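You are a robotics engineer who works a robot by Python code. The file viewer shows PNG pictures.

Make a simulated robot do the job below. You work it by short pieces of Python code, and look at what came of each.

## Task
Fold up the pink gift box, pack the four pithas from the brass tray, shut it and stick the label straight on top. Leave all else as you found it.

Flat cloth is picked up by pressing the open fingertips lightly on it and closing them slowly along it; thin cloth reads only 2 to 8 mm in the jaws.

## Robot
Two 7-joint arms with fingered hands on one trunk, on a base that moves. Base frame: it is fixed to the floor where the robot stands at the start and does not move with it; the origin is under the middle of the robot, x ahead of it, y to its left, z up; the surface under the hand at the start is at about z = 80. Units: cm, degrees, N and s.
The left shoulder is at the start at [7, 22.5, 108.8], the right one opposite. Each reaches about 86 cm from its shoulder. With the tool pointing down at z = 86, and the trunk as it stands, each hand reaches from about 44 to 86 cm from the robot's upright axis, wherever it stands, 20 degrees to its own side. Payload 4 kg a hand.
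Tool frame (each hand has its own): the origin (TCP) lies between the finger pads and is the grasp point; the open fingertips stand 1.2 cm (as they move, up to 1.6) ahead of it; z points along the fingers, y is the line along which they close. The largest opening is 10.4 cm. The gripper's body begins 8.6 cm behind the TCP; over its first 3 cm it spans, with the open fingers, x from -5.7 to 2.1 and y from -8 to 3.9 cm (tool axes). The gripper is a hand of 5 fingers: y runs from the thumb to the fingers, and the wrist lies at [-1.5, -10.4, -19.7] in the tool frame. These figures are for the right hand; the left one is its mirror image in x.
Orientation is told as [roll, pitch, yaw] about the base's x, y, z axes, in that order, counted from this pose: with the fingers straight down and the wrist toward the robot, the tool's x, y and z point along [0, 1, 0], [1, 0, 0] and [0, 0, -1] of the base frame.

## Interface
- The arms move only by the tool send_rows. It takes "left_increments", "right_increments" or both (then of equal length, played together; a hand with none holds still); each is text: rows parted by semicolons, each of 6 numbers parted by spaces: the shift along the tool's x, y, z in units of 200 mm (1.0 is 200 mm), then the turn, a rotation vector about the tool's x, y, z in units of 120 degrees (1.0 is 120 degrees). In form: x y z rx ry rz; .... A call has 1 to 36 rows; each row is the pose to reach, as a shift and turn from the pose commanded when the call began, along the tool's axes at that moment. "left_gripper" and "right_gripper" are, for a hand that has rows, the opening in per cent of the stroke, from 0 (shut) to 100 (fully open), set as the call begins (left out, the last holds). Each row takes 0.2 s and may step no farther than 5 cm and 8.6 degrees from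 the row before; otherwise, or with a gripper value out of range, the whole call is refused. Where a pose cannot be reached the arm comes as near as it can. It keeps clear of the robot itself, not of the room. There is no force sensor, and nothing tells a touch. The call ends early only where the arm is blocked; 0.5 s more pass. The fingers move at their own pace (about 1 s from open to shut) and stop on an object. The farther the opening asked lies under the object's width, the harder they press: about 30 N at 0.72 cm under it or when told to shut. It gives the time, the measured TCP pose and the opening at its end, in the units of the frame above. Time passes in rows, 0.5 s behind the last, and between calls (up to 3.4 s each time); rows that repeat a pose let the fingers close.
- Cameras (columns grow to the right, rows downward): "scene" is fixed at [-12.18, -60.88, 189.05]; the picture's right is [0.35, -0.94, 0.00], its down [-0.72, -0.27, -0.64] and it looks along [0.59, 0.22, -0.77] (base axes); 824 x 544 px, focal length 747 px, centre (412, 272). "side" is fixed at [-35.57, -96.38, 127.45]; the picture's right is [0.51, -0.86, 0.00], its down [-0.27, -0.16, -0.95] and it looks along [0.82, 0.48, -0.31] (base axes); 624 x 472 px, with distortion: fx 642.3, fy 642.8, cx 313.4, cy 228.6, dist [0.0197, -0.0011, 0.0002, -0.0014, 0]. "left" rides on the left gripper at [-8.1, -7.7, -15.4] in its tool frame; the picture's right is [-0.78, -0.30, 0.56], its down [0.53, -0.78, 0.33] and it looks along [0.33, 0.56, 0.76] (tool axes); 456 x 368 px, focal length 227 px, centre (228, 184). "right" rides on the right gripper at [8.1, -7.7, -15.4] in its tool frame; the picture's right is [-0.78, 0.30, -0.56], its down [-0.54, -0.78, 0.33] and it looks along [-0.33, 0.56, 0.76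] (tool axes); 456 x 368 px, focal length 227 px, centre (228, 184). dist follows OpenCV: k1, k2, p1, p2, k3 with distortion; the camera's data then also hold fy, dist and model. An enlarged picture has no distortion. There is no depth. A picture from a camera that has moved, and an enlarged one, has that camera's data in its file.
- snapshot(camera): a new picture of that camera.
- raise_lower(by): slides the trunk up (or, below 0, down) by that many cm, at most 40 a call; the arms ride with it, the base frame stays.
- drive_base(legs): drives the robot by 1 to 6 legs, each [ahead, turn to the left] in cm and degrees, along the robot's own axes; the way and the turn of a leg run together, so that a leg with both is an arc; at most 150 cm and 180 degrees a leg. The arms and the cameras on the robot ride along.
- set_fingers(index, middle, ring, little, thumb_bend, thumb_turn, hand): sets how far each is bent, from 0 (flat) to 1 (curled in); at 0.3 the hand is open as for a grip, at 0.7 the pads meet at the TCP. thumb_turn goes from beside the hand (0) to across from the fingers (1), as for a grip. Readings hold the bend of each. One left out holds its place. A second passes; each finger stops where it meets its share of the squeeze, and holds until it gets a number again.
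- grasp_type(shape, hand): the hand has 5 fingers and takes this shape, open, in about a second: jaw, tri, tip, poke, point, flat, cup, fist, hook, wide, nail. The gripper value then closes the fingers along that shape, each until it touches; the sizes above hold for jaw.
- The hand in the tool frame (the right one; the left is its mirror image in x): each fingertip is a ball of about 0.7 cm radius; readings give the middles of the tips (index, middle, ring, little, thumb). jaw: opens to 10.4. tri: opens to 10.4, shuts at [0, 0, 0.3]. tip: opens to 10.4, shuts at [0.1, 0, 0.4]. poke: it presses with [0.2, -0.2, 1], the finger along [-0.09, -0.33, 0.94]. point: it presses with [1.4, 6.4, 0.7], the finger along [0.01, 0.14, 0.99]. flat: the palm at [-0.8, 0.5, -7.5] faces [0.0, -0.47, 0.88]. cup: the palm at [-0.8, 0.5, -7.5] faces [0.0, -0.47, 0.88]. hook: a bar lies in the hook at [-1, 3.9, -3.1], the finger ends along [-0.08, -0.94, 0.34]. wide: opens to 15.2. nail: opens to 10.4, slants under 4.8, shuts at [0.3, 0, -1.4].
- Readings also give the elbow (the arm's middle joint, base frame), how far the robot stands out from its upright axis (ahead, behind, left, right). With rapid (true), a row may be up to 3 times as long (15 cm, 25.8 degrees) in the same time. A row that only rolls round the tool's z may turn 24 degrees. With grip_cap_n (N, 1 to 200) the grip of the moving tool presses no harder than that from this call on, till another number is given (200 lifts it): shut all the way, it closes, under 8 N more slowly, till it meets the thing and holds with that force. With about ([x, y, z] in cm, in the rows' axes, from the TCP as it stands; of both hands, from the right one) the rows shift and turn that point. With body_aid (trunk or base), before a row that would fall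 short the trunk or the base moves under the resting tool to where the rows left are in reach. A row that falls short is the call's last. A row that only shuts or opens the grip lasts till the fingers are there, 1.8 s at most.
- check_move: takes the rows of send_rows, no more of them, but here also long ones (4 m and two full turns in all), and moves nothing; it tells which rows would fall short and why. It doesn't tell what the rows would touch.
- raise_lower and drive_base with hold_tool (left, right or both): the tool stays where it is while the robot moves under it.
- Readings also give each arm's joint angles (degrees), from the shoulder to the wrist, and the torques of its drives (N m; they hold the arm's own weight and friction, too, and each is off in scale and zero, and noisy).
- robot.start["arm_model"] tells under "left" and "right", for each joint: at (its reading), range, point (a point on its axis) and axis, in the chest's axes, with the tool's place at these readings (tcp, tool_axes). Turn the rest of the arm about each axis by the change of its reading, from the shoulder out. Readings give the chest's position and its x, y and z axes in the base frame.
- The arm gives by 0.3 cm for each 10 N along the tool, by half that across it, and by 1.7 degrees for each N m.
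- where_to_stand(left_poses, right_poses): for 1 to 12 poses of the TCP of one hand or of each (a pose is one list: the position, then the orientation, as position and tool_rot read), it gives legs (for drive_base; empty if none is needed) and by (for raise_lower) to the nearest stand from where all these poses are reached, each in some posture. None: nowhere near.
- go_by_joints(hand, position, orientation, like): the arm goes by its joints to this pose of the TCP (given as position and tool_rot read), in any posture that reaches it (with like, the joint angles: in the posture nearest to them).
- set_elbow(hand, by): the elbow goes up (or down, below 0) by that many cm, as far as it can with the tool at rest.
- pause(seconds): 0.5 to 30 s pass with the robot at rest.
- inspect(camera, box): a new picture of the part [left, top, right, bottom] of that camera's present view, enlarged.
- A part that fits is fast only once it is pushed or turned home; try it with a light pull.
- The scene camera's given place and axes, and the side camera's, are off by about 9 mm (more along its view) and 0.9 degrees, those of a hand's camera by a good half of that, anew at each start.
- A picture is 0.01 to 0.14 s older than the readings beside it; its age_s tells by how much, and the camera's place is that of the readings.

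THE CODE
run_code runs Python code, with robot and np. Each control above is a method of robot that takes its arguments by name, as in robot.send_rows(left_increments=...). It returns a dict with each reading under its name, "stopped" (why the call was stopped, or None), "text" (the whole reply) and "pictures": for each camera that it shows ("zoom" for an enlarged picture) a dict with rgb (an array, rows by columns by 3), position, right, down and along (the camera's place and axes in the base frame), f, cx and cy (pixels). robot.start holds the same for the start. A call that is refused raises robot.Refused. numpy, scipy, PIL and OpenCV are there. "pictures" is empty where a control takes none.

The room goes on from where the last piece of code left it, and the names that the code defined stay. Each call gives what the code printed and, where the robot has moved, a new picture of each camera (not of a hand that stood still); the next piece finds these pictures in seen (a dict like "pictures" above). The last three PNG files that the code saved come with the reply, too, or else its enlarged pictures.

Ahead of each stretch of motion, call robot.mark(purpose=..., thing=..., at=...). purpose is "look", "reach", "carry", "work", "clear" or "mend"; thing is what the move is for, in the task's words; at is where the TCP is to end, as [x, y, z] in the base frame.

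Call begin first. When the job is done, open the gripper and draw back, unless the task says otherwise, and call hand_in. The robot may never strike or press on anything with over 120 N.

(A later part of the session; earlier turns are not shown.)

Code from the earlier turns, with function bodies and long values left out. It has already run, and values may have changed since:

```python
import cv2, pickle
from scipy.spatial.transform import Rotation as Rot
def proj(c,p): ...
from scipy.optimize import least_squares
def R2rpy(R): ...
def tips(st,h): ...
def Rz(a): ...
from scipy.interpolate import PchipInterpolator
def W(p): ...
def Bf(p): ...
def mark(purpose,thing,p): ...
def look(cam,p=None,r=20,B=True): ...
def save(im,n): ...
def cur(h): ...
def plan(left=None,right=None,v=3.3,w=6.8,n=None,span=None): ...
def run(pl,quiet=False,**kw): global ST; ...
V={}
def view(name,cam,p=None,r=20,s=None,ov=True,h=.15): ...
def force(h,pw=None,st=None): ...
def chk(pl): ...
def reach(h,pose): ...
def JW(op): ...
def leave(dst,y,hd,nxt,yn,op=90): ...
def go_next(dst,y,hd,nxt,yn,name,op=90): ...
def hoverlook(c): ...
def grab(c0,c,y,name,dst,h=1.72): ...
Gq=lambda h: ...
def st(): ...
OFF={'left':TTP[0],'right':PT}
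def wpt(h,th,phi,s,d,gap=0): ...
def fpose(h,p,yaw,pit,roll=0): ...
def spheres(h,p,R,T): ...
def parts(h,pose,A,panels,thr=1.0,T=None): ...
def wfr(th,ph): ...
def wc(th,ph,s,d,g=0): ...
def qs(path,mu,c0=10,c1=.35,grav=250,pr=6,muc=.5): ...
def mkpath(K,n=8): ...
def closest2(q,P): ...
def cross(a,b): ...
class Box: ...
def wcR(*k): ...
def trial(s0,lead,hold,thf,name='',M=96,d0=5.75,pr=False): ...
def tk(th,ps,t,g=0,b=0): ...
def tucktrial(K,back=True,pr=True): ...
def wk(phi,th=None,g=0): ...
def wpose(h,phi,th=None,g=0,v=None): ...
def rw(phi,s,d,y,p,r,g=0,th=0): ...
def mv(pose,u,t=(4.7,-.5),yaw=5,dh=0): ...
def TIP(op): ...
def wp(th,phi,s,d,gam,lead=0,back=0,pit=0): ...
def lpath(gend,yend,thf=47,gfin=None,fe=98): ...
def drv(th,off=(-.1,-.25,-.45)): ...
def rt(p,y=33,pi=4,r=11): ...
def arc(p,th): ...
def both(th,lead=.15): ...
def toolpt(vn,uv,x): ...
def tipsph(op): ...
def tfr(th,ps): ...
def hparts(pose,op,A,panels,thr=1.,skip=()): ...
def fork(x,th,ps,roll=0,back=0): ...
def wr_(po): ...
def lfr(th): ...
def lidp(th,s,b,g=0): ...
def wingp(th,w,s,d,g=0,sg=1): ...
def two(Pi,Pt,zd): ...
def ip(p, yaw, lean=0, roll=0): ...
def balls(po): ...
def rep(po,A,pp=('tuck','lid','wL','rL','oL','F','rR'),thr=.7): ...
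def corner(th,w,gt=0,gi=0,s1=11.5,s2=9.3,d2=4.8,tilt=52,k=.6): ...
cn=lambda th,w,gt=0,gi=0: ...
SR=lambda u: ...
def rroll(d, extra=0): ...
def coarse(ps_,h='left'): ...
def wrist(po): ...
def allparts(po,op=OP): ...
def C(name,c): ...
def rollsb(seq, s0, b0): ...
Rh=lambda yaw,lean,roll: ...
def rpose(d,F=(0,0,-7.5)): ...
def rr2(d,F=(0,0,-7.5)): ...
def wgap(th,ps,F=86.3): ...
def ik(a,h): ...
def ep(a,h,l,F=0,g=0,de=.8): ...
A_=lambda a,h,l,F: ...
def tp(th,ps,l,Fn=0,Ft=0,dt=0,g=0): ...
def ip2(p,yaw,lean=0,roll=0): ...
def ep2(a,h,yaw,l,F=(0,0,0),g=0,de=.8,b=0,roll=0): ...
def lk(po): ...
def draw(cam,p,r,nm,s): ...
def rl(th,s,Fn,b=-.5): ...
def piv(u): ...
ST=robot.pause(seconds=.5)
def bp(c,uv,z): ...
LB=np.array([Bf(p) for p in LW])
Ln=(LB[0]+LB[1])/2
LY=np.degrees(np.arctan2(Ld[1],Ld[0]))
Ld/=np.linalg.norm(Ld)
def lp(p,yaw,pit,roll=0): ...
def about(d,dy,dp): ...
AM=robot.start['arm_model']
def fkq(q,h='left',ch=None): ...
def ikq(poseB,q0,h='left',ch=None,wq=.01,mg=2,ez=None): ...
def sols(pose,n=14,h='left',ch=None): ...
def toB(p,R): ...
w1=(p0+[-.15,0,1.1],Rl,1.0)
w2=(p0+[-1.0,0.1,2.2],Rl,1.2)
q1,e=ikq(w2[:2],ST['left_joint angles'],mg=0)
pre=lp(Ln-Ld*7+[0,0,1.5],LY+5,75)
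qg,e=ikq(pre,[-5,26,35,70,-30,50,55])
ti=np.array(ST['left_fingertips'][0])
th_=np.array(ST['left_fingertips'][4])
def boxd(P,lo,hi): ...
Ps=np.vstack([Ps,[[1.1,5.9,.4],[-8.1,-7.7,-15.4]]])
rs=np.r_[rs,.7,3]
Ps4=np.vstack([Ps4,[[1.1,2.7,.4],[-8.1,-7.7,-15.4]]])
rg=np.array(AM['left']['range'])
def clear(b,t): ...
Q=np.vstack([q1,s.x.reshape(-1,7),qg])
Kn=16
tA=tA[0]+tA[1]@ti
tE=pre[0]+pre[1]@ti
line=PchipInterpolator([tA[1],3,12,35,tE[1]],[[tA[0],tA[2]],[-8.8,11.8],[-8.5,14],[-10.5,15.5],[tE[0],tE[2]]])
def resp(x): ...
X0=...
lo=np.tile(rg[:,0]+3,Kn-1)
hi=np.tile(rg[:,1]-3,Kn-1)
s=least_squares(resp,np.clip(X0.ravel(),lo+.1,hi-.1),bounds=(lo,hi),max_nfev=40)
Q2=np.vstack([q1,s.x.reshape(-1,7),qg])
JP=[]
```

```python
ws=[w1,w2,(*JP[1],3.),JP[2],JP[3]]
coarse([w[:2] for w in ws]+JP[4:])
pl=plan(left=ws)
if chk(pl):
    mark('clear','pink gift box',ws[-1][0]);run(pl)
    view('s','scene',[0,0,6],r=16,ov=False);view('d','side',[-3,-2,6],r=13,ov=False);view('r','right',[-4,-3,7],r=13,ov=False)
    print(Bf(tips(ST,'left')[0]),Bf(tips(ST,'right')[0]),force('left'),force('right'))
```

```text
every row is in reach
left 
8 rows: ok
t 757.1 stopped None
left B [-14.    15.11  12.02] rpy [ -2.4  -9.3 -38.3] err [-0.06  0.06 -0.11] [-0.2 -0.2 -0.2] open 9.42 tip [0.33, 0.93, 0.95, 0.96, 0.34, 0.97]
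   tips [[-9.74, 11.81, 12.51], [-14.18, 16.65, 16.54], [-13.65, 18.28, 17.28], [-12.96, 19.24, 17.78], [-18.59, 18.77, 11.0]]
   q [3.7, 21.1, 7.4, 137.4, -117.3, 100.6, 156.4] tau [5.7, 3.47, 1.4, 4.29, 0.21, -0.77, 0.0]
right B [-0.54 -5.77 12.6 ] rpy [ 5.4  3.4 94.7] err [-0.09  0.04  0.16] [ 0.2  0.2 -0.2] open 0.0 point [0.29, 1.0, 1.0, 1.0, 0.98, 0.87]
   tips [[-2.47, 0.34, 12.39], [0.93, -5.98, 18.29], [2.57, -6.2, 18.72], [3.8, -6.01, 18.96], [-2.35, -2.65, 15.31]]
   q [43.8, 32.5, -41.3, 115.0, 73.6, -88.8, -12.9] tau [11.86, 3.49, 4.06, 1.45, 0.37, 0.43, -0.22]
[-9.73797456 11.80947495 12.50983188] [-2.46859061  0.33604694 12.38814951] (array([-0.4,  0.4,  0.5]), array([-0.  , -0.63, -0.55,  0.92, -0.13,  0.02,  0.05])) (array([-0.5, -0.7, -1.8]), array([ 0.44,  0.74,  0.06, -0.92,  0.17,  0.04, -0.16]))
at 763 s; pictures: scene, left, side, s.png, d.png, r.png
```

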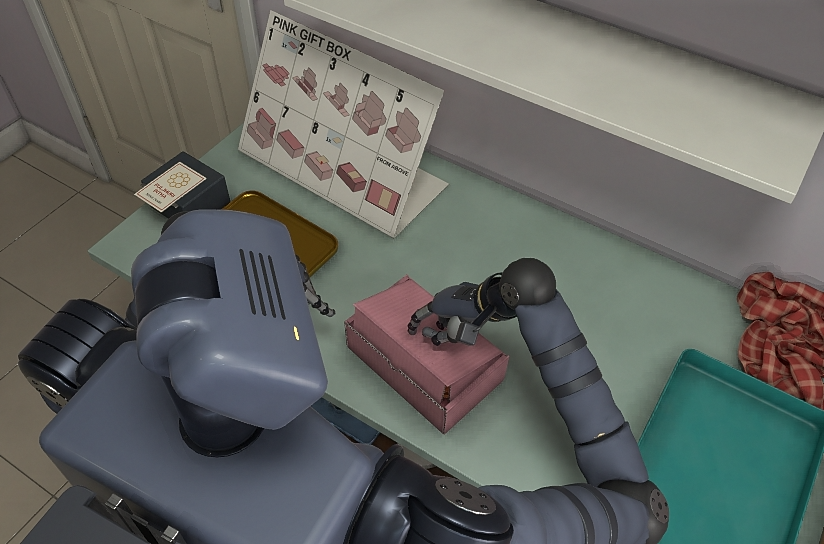

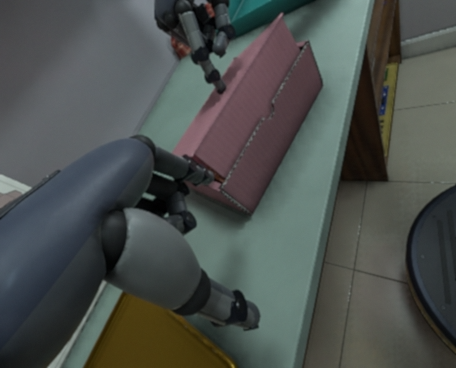

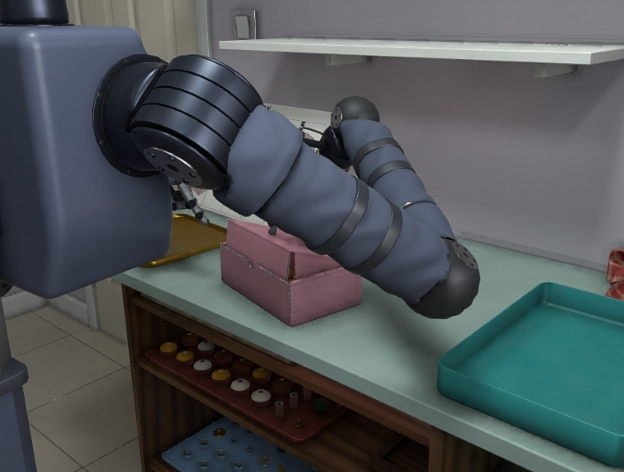

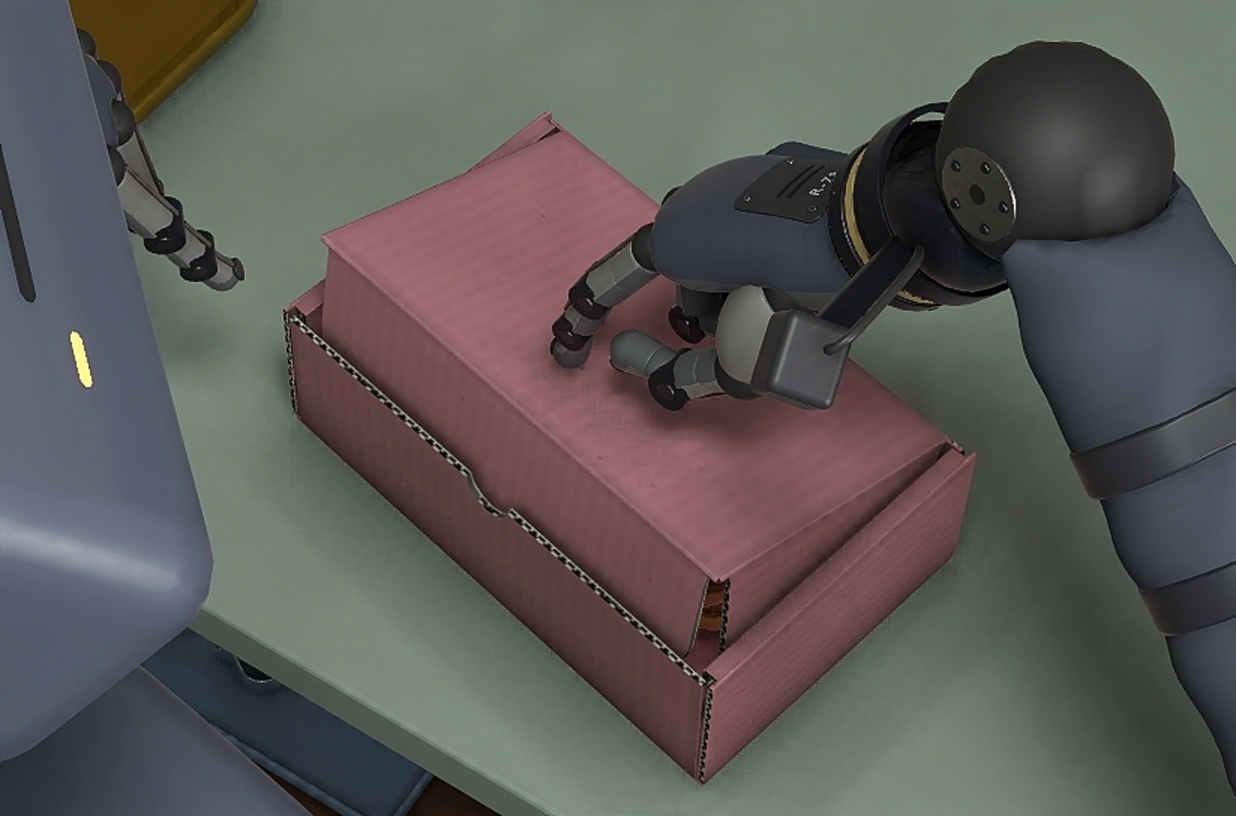

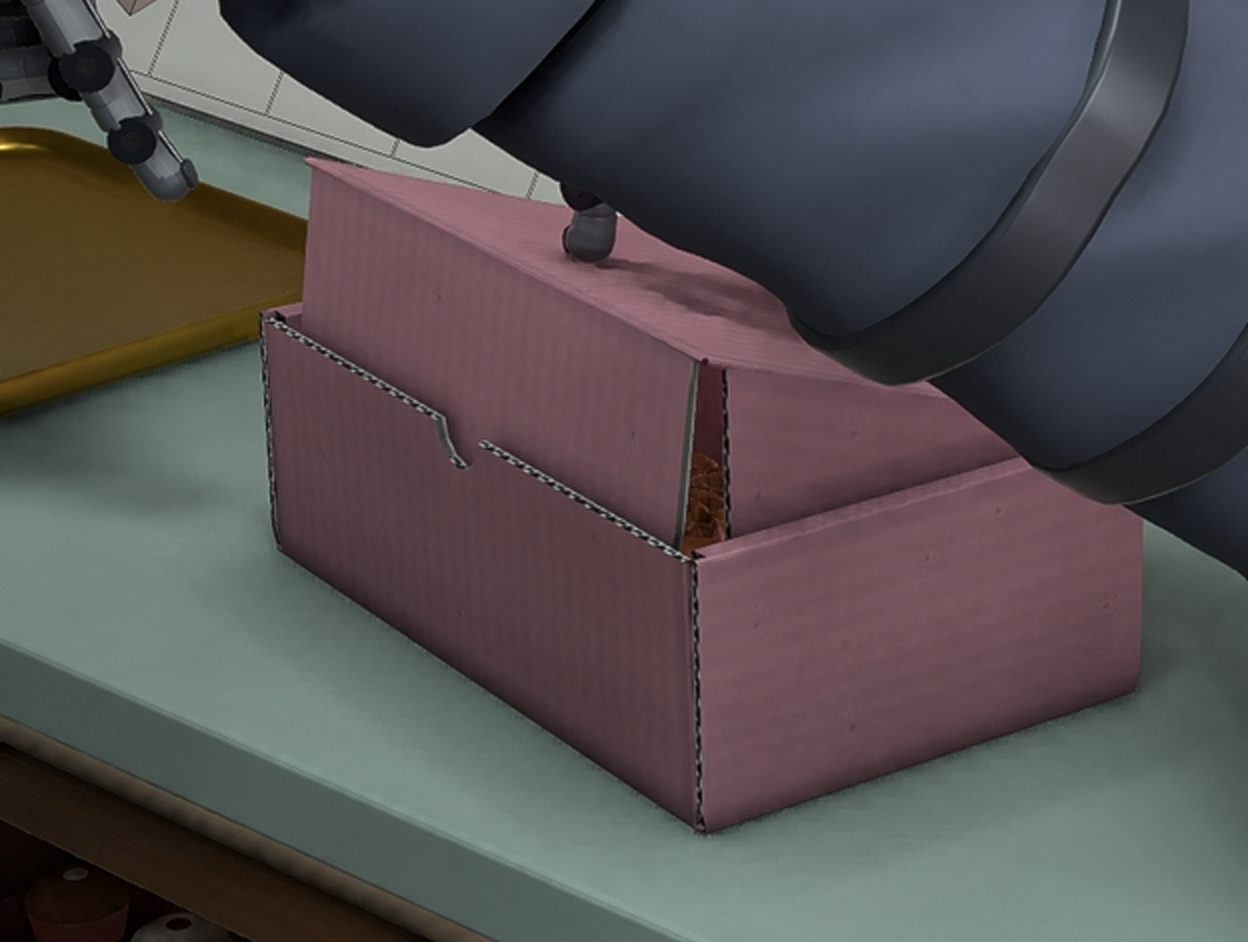

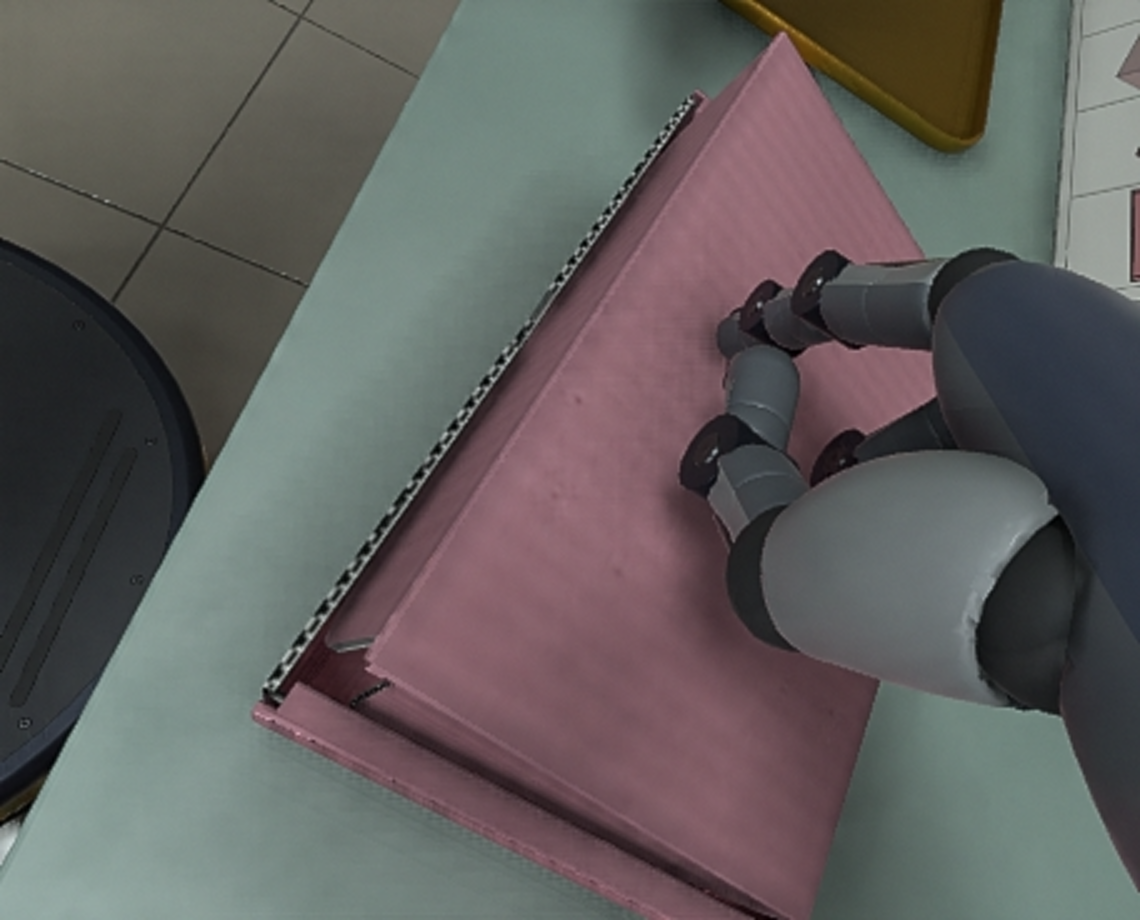

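```python
pr,Rr=cur('right');tr=pr+Rr@OFF['right'];print(tr)
rw=[(lidp(th,10.5,.35,g)-Rr@OFF['right'],Rr,v) for th,g,v in [(74,-.25,.5),(80,-.25,.55),(86,-.25,.5),(90,-.4,.3)]]
pre=lp(Ln-Ld*4.5+[0,0,.6],LY,75)
lw=JP[4:14:2]+[lp(Ln-Ld*6.5+[0,-3.5,2.2],LY-7,70),pre]
for w in lw: print((w[0]).round(1),R2rpy(w[1]).round(0),reach('left',w))
pl=plan(left=lw,right=rw,v=4.,w=6.8)
if chk(pl):
    mark('reach','label',pre[0])
    ST=robot.grasp_type(shape='tri',hand='left')
    mark('work','pink gift box lid',rw[-1][0])
    run(pl,left_gripper=35)
    view('s','scene',[0,0,6],r=16,ov=False);view('d','side',[-3,-2,6],r=13,ov=False);view('r','right',[-4,-3,7],r=13,ov=False)
    print(Bf(tips(ST,'right')[0]),force('left'),force('right'))
```

```text
[-2.39465438  0.33800274 12.20005053]
[-13.9  19.1  12.6] [ -2. -14. -37.] 28.9
[-13.9  27.1  12.8] [  0. -24. -34.] 33.9
[-14.5  34.5  12.2] [  3. -35. -28.] 38.9
[-15.9  41.   11.3] [  6. -45. -22.] 43.4
[-17.9  46.8  10.5] [  8. -55. -14.] 47.2
[-22.7  53.6   9.9] [  0. -70.   3.] 53.1
[-20.7  57.4   8.3] [  0. -75.  10.] 56.2
14 rows: ok
t 769.7 stopped None
left B [-20.65  57.45   8.15] rpy [ -0.3 -75.1  10.5] err [ 0.09  0.01 -0.12] [-0.1 -0.1 -0.2] open 3.47 tri [0.56, 0.56, 0.95, 0.96, 0.57, 1.0]
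   tips [[-19.45, 56.79, 10.45], [-19.85, 58.53, 10.48], [-26.44, 58.87, 8.85], [-27.45, 60.02, 9.02], [-20.97, 57.4, 5.62]]
   q [9.9, 18.7, 70.1, 64.5, -70.1, 82.0, 81.8] tau [5.28, 9.39, -0.57, 6.68, 0.82, 0.04, 0.0]
right B [-1.74 -5.62  8.73] rpy [ 5.3  3.5 94.7] err [-0.21  0.18  0.22] [ 0.1  0.1 -0.2] open 9.6 point [0.29, 1.0, 1.0, 1.0, 0.98, 0.87]
   tips [[-3.69, 0.54, 8.46], [-0.28, -5.82, 14.43], [1.36, -6.04, 14.86], [2.58, -5.85, 15.1], [-3.55, -2.49, 11.44]]
   q [38.9, 33.2, -43.4, 115.5, 69.8, -84.6, -14.8] tau [10.73, 4.16, 3.65, 1.48, 0.27, 0.3, -0.2]
[-3.69040446  0.54229093  8.46227206] (array([2.4, 0.6, 0.4]), array([-0.9 , -0.54,  0.03,  1.46, -0.11, -0.06,  0.08])) (array([-0.4, -0.8, -3.2]), array([ 0.52,  0.93,  0.1 , -0.94,  0.16,  0.04, -0.12]))
at 770 s; pictures: scene, right, left, side, s.png, d.png, r.png
```

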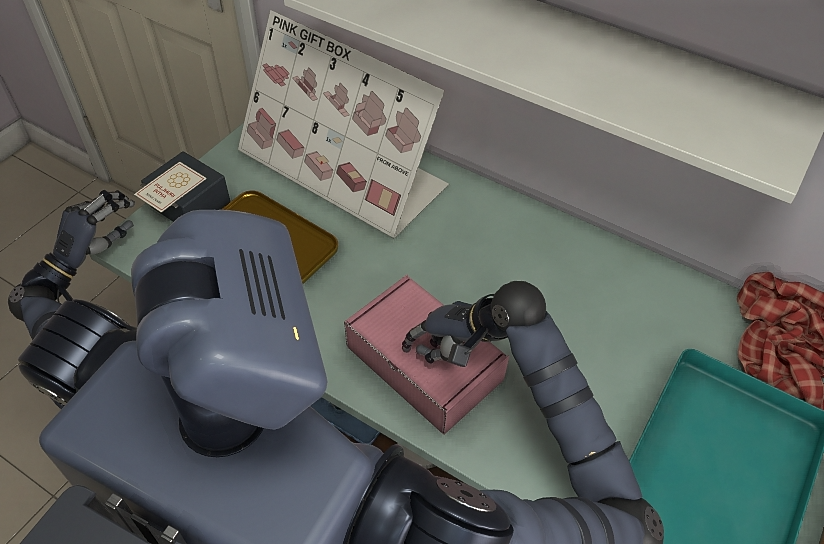

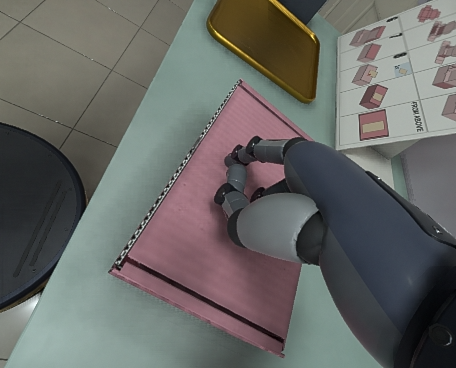

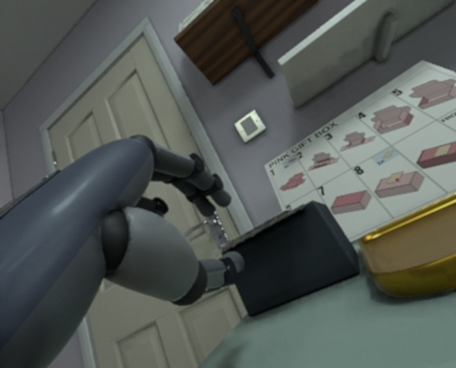

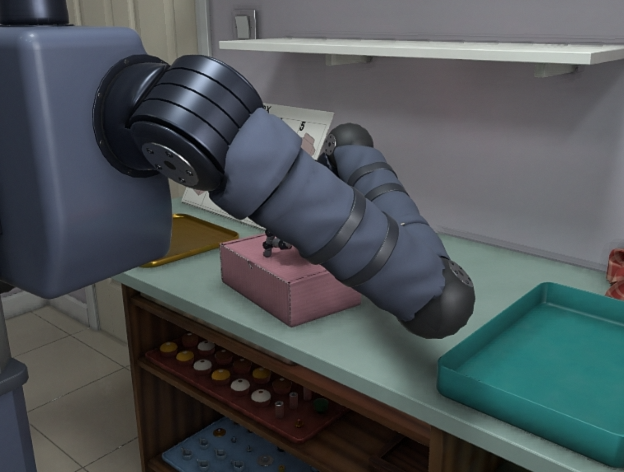

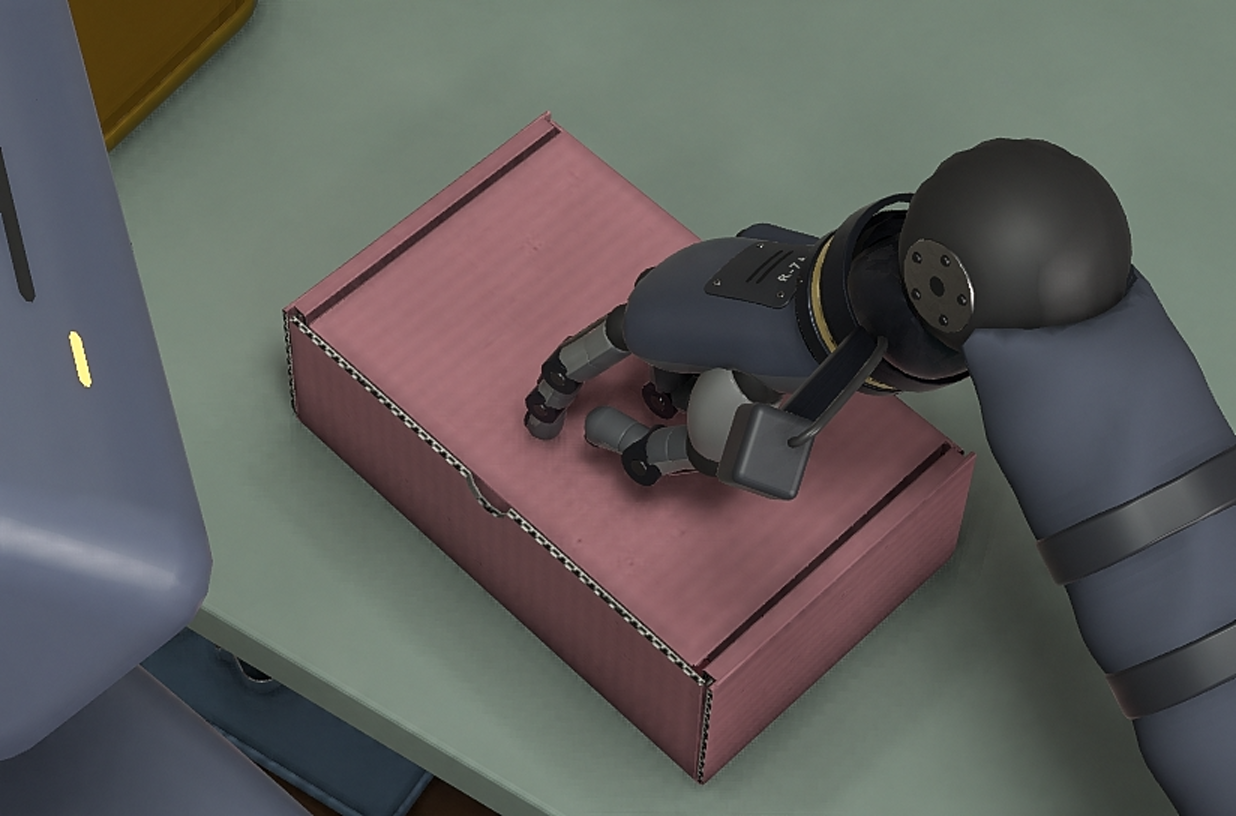

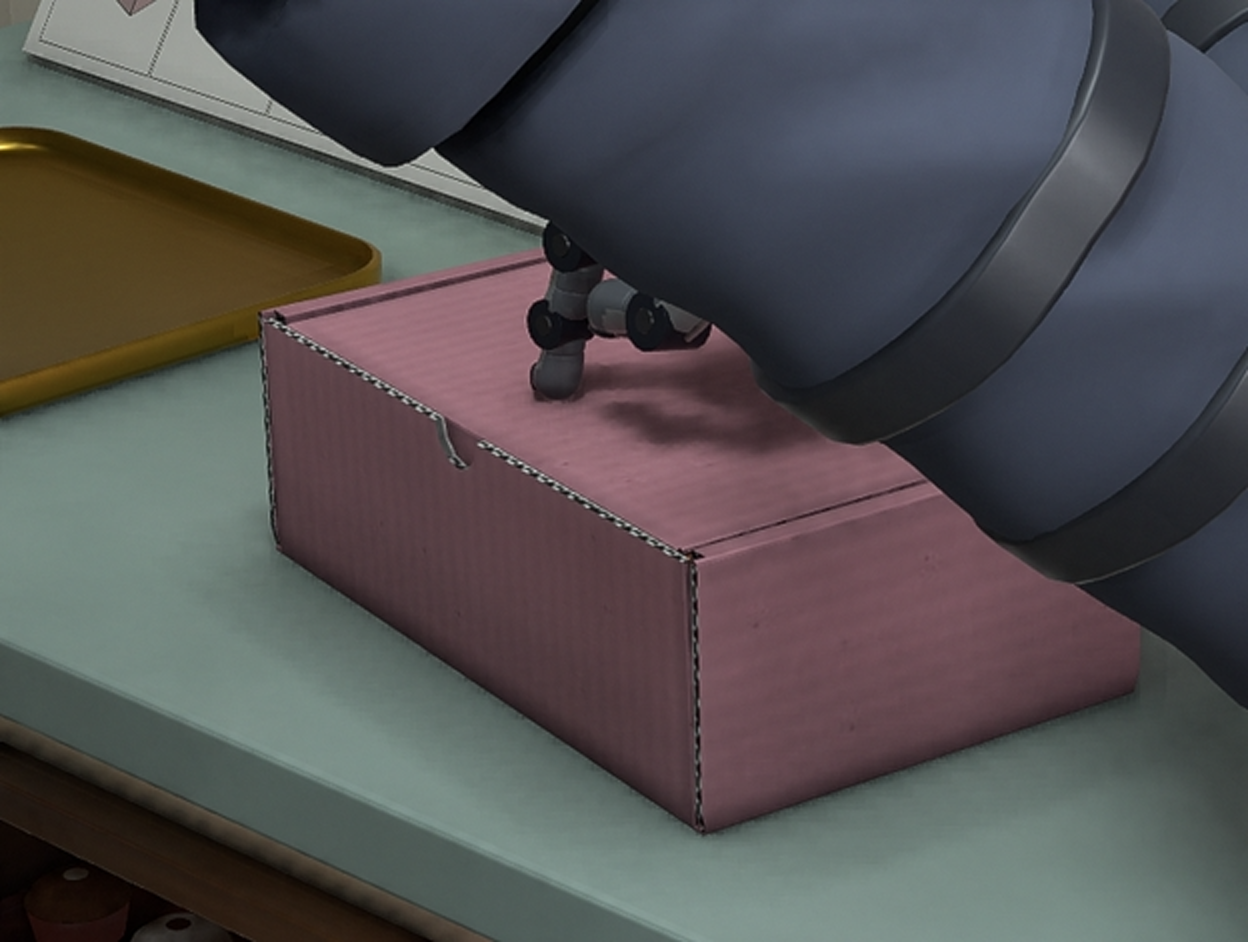

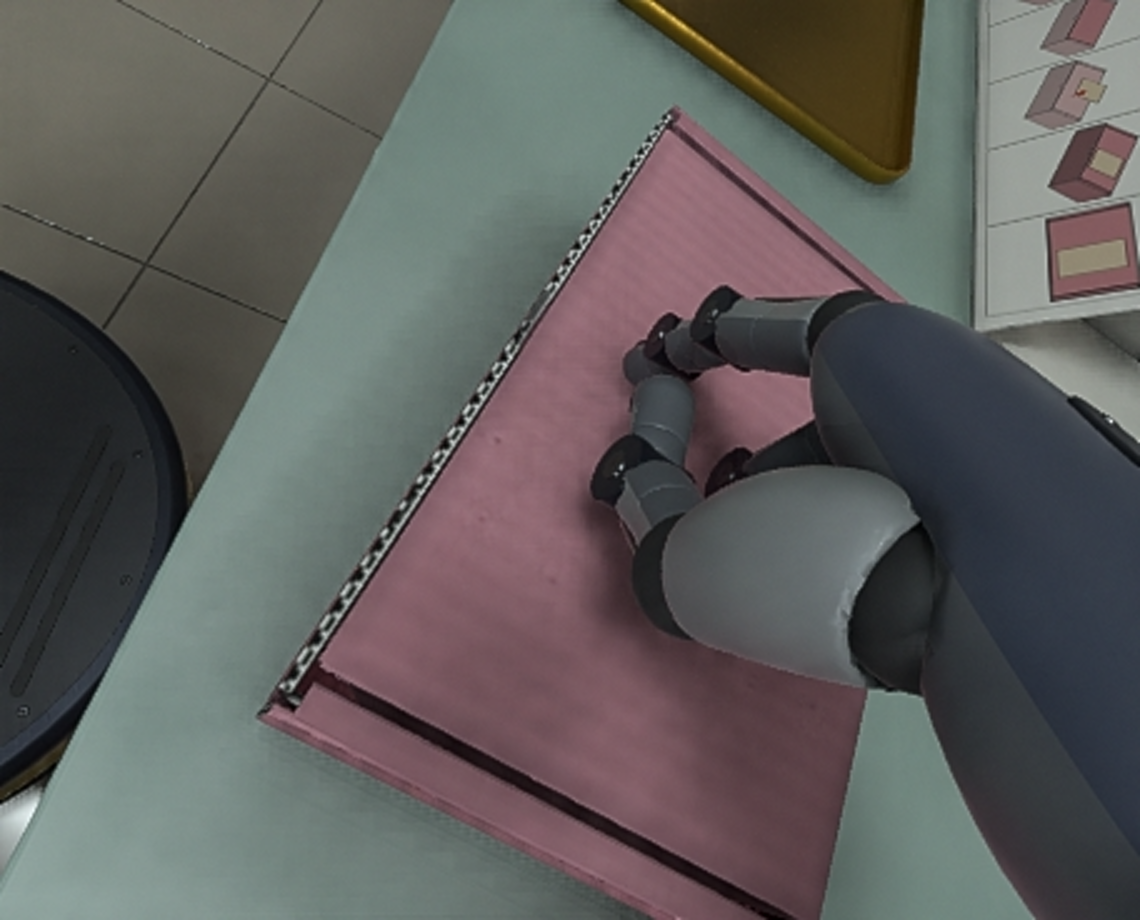

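```python
def vw(name,cam,p,r,polys=(),hs=('left',),s=None):
    c=look(cam,p,r);s=s or {'scene':1.5,'side':2,'left':2.5,'right':2.5}[cam];V[name]=(c,s)
    im=cv2.resize(c['rgb'],None,fx=s,fy=s,interpolation=cv2.INTER_CUBIC)
    for P in polys:
        for q in P:
            u=proj(c,W(q))*s;cv2.drawMarker(im,(int(u[0]),int(u[1])),(0,255,255),cv2.MARKER_CROSS,9,1)
    for h in hs:
        for q in tips(ST,h)[[0,1,4]]:
            u=proj(c,q)*s;cv2.circle(im,(int(u[0]),int(u[1])),max(2,int(0.7*s*c['f']/((q-c['position'])@c['along']))),(255,255,0),1,cv2.LINE_AA)
    save(im,name)
vw('l','left',Ln,7,[LB]);vw('s','scene',Ln+[1,0,0],9,[LB])
```

```text
at 770 s; pictures: l.png, s.png
```

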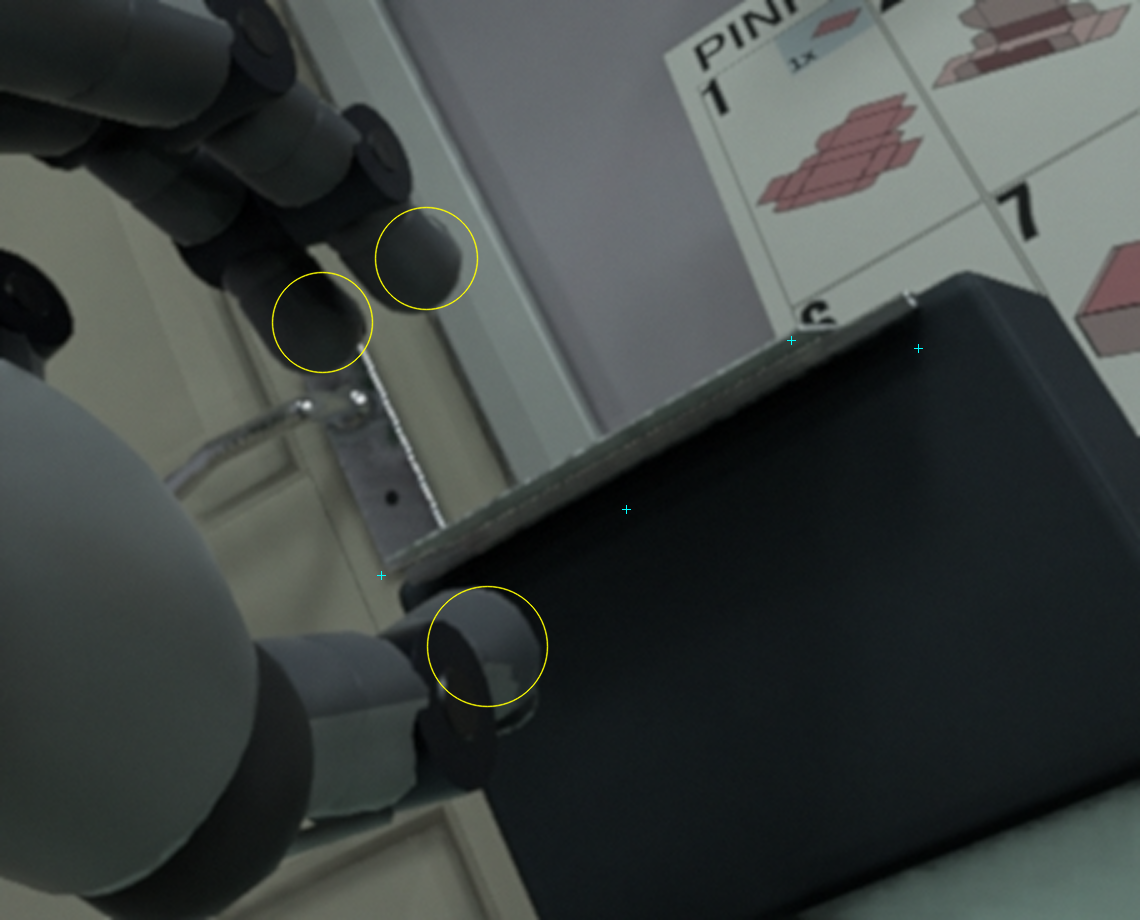

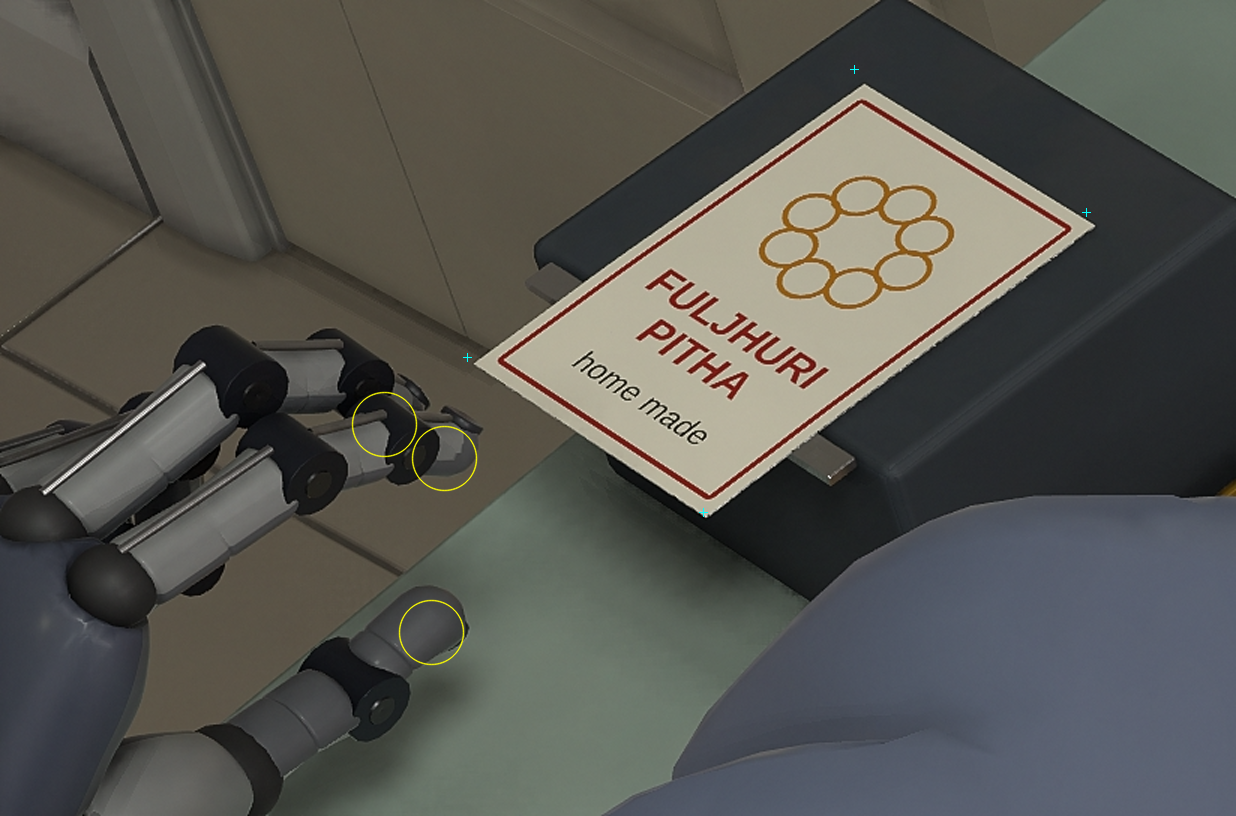

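```python
def ray(vn,uv):
    c,s=V[vn];u=np.array(uv,float)/s;d=c['along']+c['right']*(u[0]-c['cx'])/c['f']+c['down']*(u[1]-c['cy'])/c.get('fy',c['f']);return c['position'],d/np.linalg.norm(d)
def tri2(*obs):
    A=np.zeros((3,3));b=np.zeros(3);rs_=[ray(*o) for o in obs]
    for o,d in rs_: M=np.eye(3)-np.outer(d,d);A+=M;b+=M@o
    p=np.linalg.solve(A,b);return Bf(p),[round(float(np.linalg.norm(np.cross(p-o,d))),2) for o,d in rs_]
nl=tri2(('l',(385,566)),('s',(475,365)));nr=tri2(('l',(797,329)),('s',(707,517)));print(nl,nr,np.linalg.norm(nl[0]-nr[0]))
print('idx',tri2(('l',(413,265)),('s',(446,448))),Bf(tips(ST,'left')[0]))
print('thb',tri2(('l',(484,648)),('s',(432,620))),Bf(tips(ST,'left')[4]))
def onh(vn,uv,h):
    o,d=ray(vn,uv);return Bf(o+d*(79.79+h-o[2])/d[2])
hL=(nl[0][2]+nr[0][2])/2
Ls=np.array([onh('s',u,hL) for u in [(475,365),(707,517),(1096,226),(864,84)]]);print(Ls.round(2),np.linalg.norm(Ls-np.roll(Ls,1,0),axis=1))
print('strip',onh('s',(835,485),hL-.1),onh('s',(526,283),hL-.1),onh('s',(858,463),hL-.1))
```

```text
(array([-16.63610361,  61.89439258,   7.63383543]), [0.08, 0.08]) (array([-15.42176974,  54.273906  ,   7.65434598]), [0.03, 0.03]) 7.716660096864049
idx (array([-19.31013582,  57.04864316,  10.50121396]), [0.06, 0.06]) [-19.44757794  56.7851097   10.44891101]
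thb (array([-20.75205254,  57.65737229,   5.65014006]), [0.03, 0.03]) [-20.96809134  57.39829924   5.62223125]
[[-16.6   61.79   7.65]
 [-15.42  54.24   7.65]
 [ -4.14  56.01   7.65]
 [ -5.32  63.62   7.65]] [11.42940867  7.63593638 11.41625194  7.7036114 ]
strip [-12.84091514  53.24959857   7.54869085] [-14.38228776  63.37899325   7.54869085] [-12.10880885  53.47234684   7.54869085]
at 770 s; pictures: none, as the robot has not moved
```

```python
Ln=np.array([-16.2,57.8,7.6]);LY=9.0;Ld=Rz(LY)@[1,0,0]
g=lp(Ln+Ld*1.2+[0,0,.12],LY,76)
lw=[(*lp(Ln-Ld*1.5+[0,0,.15],LY,76),1.5),(*g,1.0)]
pr,Rr=cur('right');tr=pr+Rr@OFF['right']
rw=[(pr+[0,0,1.0],Rr,.7),(np.array([0,-1.5,12])-Rr@OFF['right'],Rr,2),(np.array([5.5,-4,14])-Rr@OFF['right'],Rr,2.5)]
pl=plan(left=lw,right=rw)
if chk(pl):
    mark('reach','label',g[0])
    run(pl,left_gripper=16)
    vw('l','left',Ln,6);vw('s','scene',Ln+[1,0,0],8);view('d','side',[-3,-2,6],r=13,ov=False)
```

```text
8 rows: ok
t 771.9 stopped None
left B [-15.06  58.07   7.8 ] rpy [  0.5 -76.    8.6] err [ 0.29  0.14 -0.  ] [0.1 0.  0.1] open 1.76 tri [0.63, 0.63, 0.95, 0.96, 0.63, 1.0]
   tips [[-14.23, 57.27, 9.31], [-14.52, 59.09, 9.22], [-20.96, 59.64, 8.49], [-21.82, 60.78, 8.59], [-15.2, 58.22, 5.88]]
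   q [16.3, 19.7, 66.2, 57.2, -72.2, 80.8, 76.7] tau [7.07, 8.77, -0.57, 6.54, 0.86, 0.09, 0.01]
right B [  7.14 -10.24  14.42] rpy [ 5.3  3.7 94.6] err [-0.3  -0.09  0.18] [-0.1  0.1 -0.3] open 0.0 point [0.28, 1.0, 1.0, 1.0, 0.98, 0.87]
   tips [[5.21, -4.07, 14.13], [8.6, -10.42, 20.12], [10.24, -10.64, 20.55], [11.47, -10.45, 20.79], [5.34, -7.1, 17.11]]
   q [48.3, 36.6, -36.9, 102.7, 81.2, -91.1, -25.7] tau [13.9, 4.74, 4.85, 1.6, 0.39, 0.69, -0.07]
at 772 s; pictures: scene, right, left, side, l.png, s.png, d.png
```

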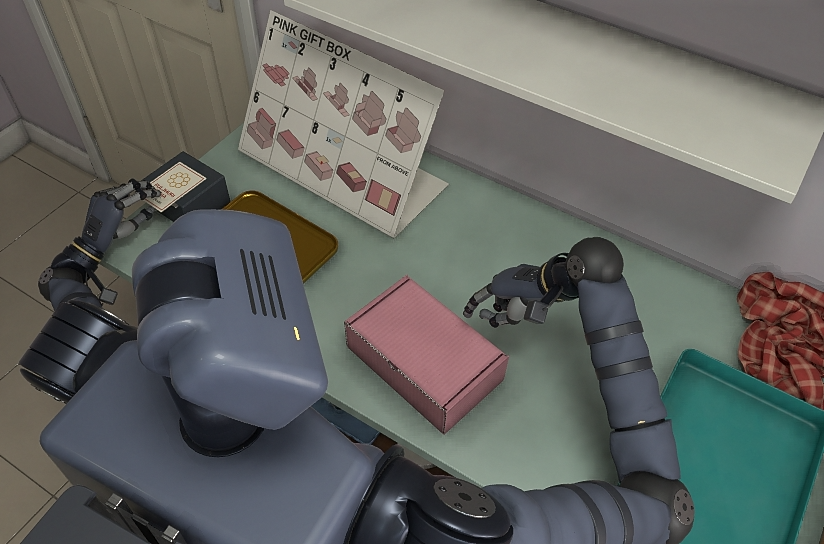

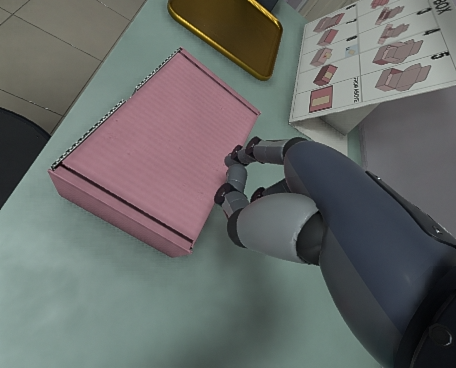

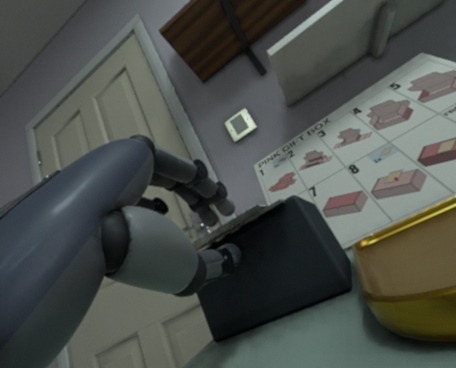

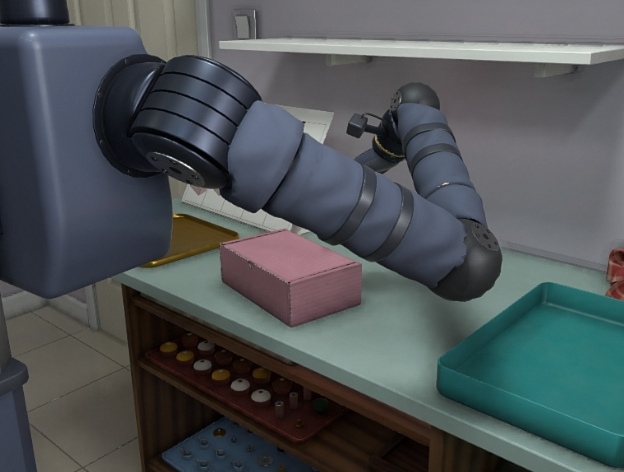

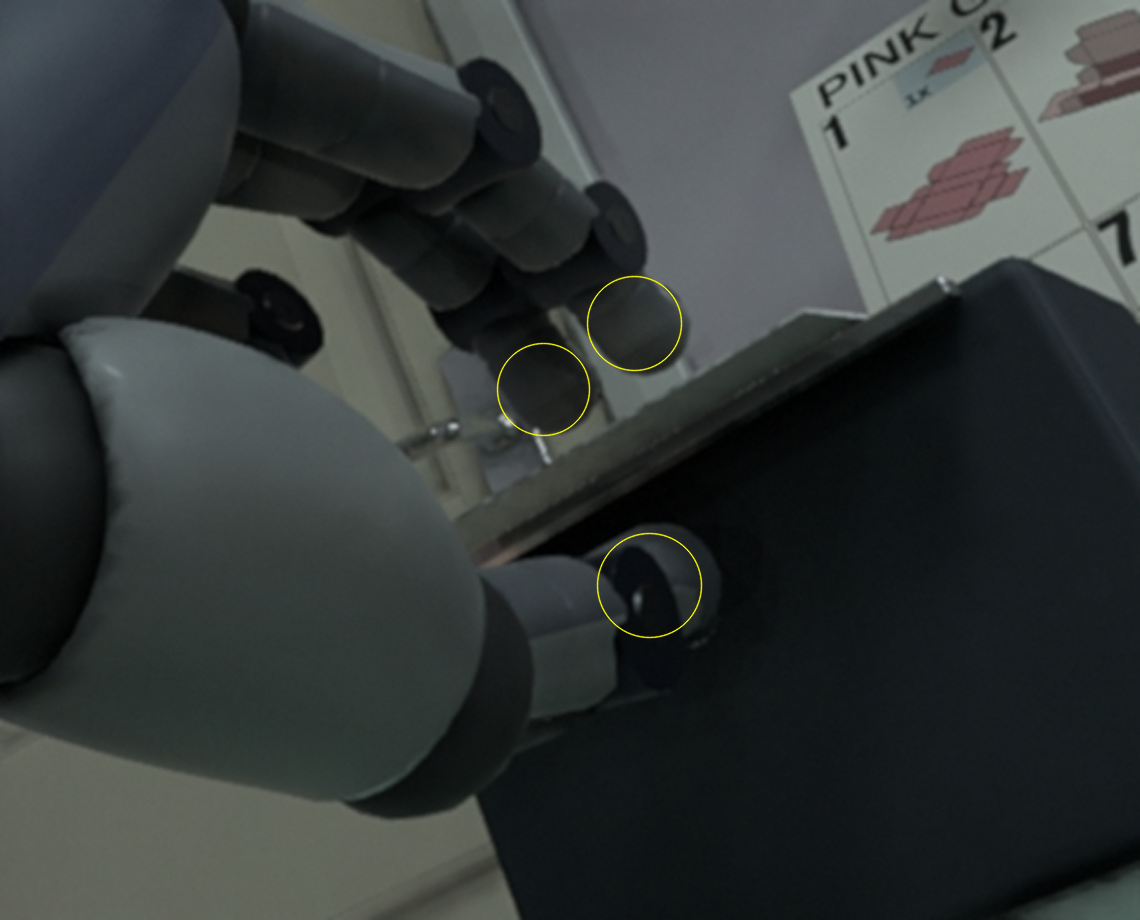

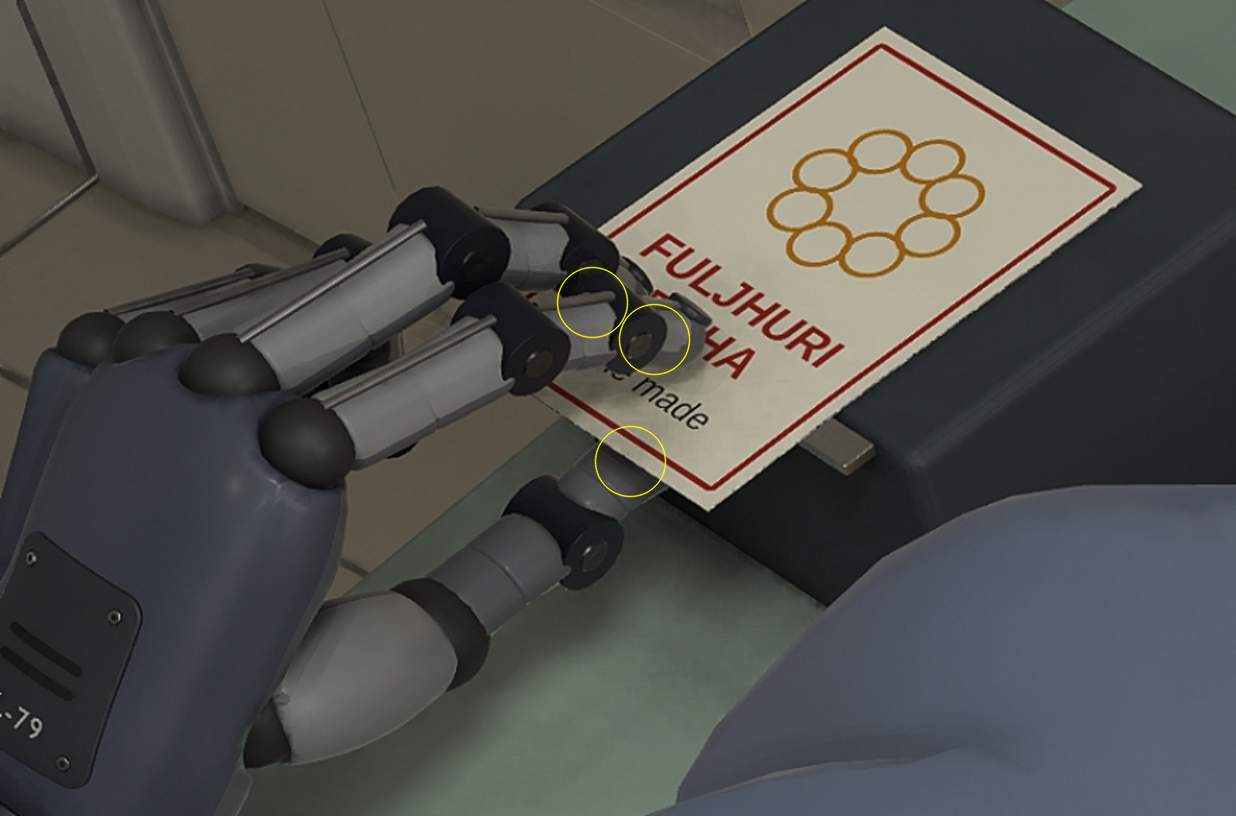

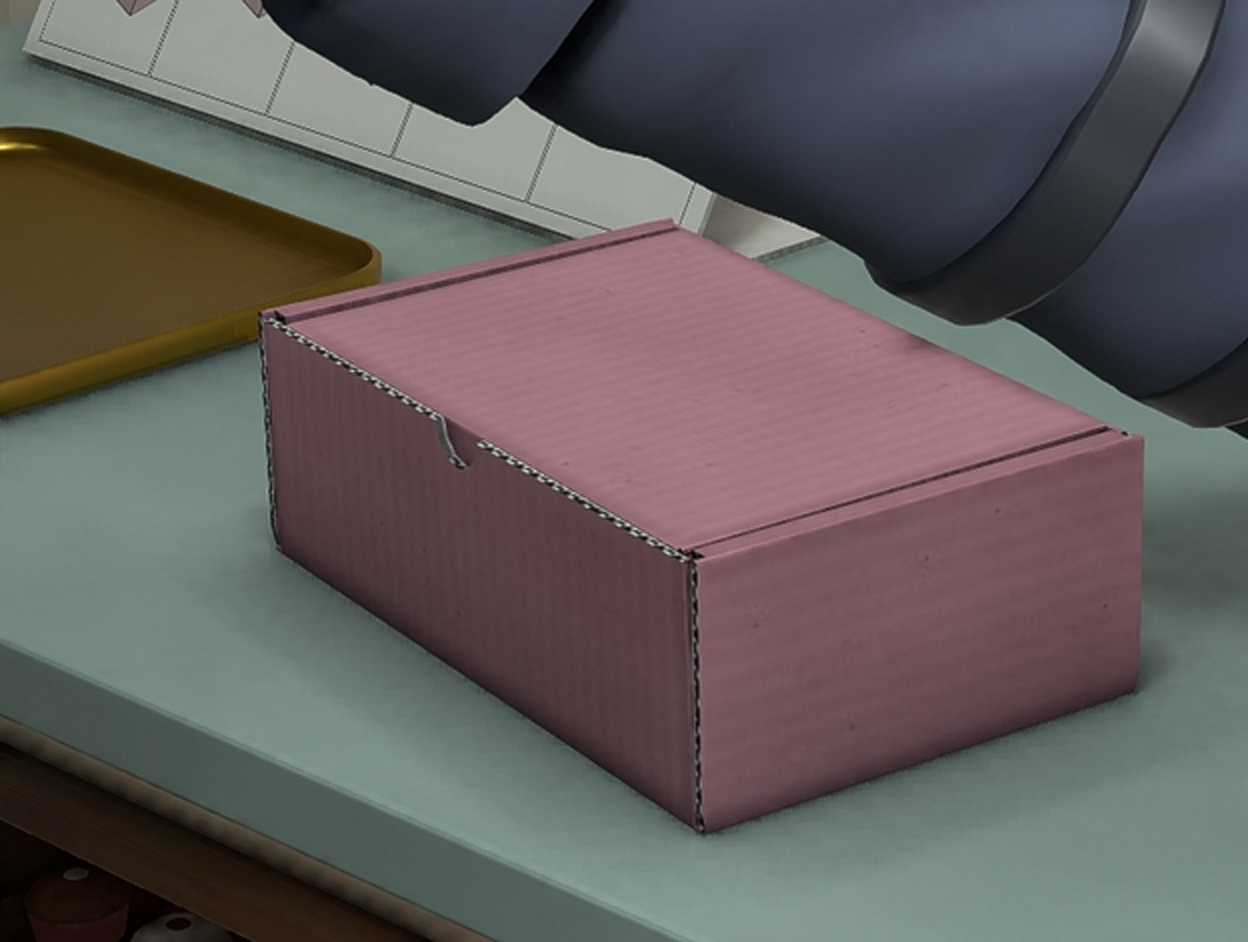

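```python
g2=(g[0]-Ld*.25,g[1])
mark('reach','label',g2[0])
run({'left':[g2]*4},left_gripper=0,grip_cap_n=12)
vw('l','left',Ln,6);vw('s','scene',Ln+[1,0,0],8);print(ST['left_fingertips'],force('left'))
```

```text
t 773.2 stopped None
left B [-15.47  57.98   7.72] rpy [  0.3 -76.2   8.6] err [ 0.13  0.09 -0.08] [ 0.1 -0.2 -0.1] open 0.02 tri [0.7, 0.7, 0.97, 0.98, 0.71, 1.0]
   tips [[-14.78, 57.28, 8.14], [-15.05, 58.97, 8.26], [-21.58, 59.64, 8.38], [-22.35, 60.57, 8.52], [-15.37, 58.06, 7.17]]
   q [16.0, 19.7, 66.4, 57.5, -72.0, 80.9, 76.9] tau [6.2, 9.04, -0.47, 5.34, 0.63, 0.31, -0.04]
right B [  7.28 -10.08  14.29] rpy [ 5.3  3.7 94.7] err [-0.16  0.07  0.05] [-0.1  0.1 -0.2] open 0.0 point [0.28, 1.0, 1.0, 1.0, 0.98, 0.87]
   tips [[5.33, -3.91, 14.0], [8.74, -10.25, 19.99], [10.38, -10.47, 20.42], [11.6, -10.28, 20.66], [5.47, -6.94, 16.98]]
   q [48.4, 36.6, -36.9, 102.6, 81.1, -91.0, -25.8] tau [13.58, 5.75, 5.07, 1.64, 0.45, 0.66, -0.13]
[[-0.8, 0.54, 0.46], [0.91, 0.65, 0.42], [2.58, -0.75, -5.77], [3.62, -0.76, -6.4], [0.06, -0.51, 0.24]] (array([ 0.1, -0.6, -1. ]), array([-0.41, -0.18, -0.02,  0.64, -0.05, -0.02,  0.02]))
at 773 s; pictures: scene, left, side, l.png, s.png
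```

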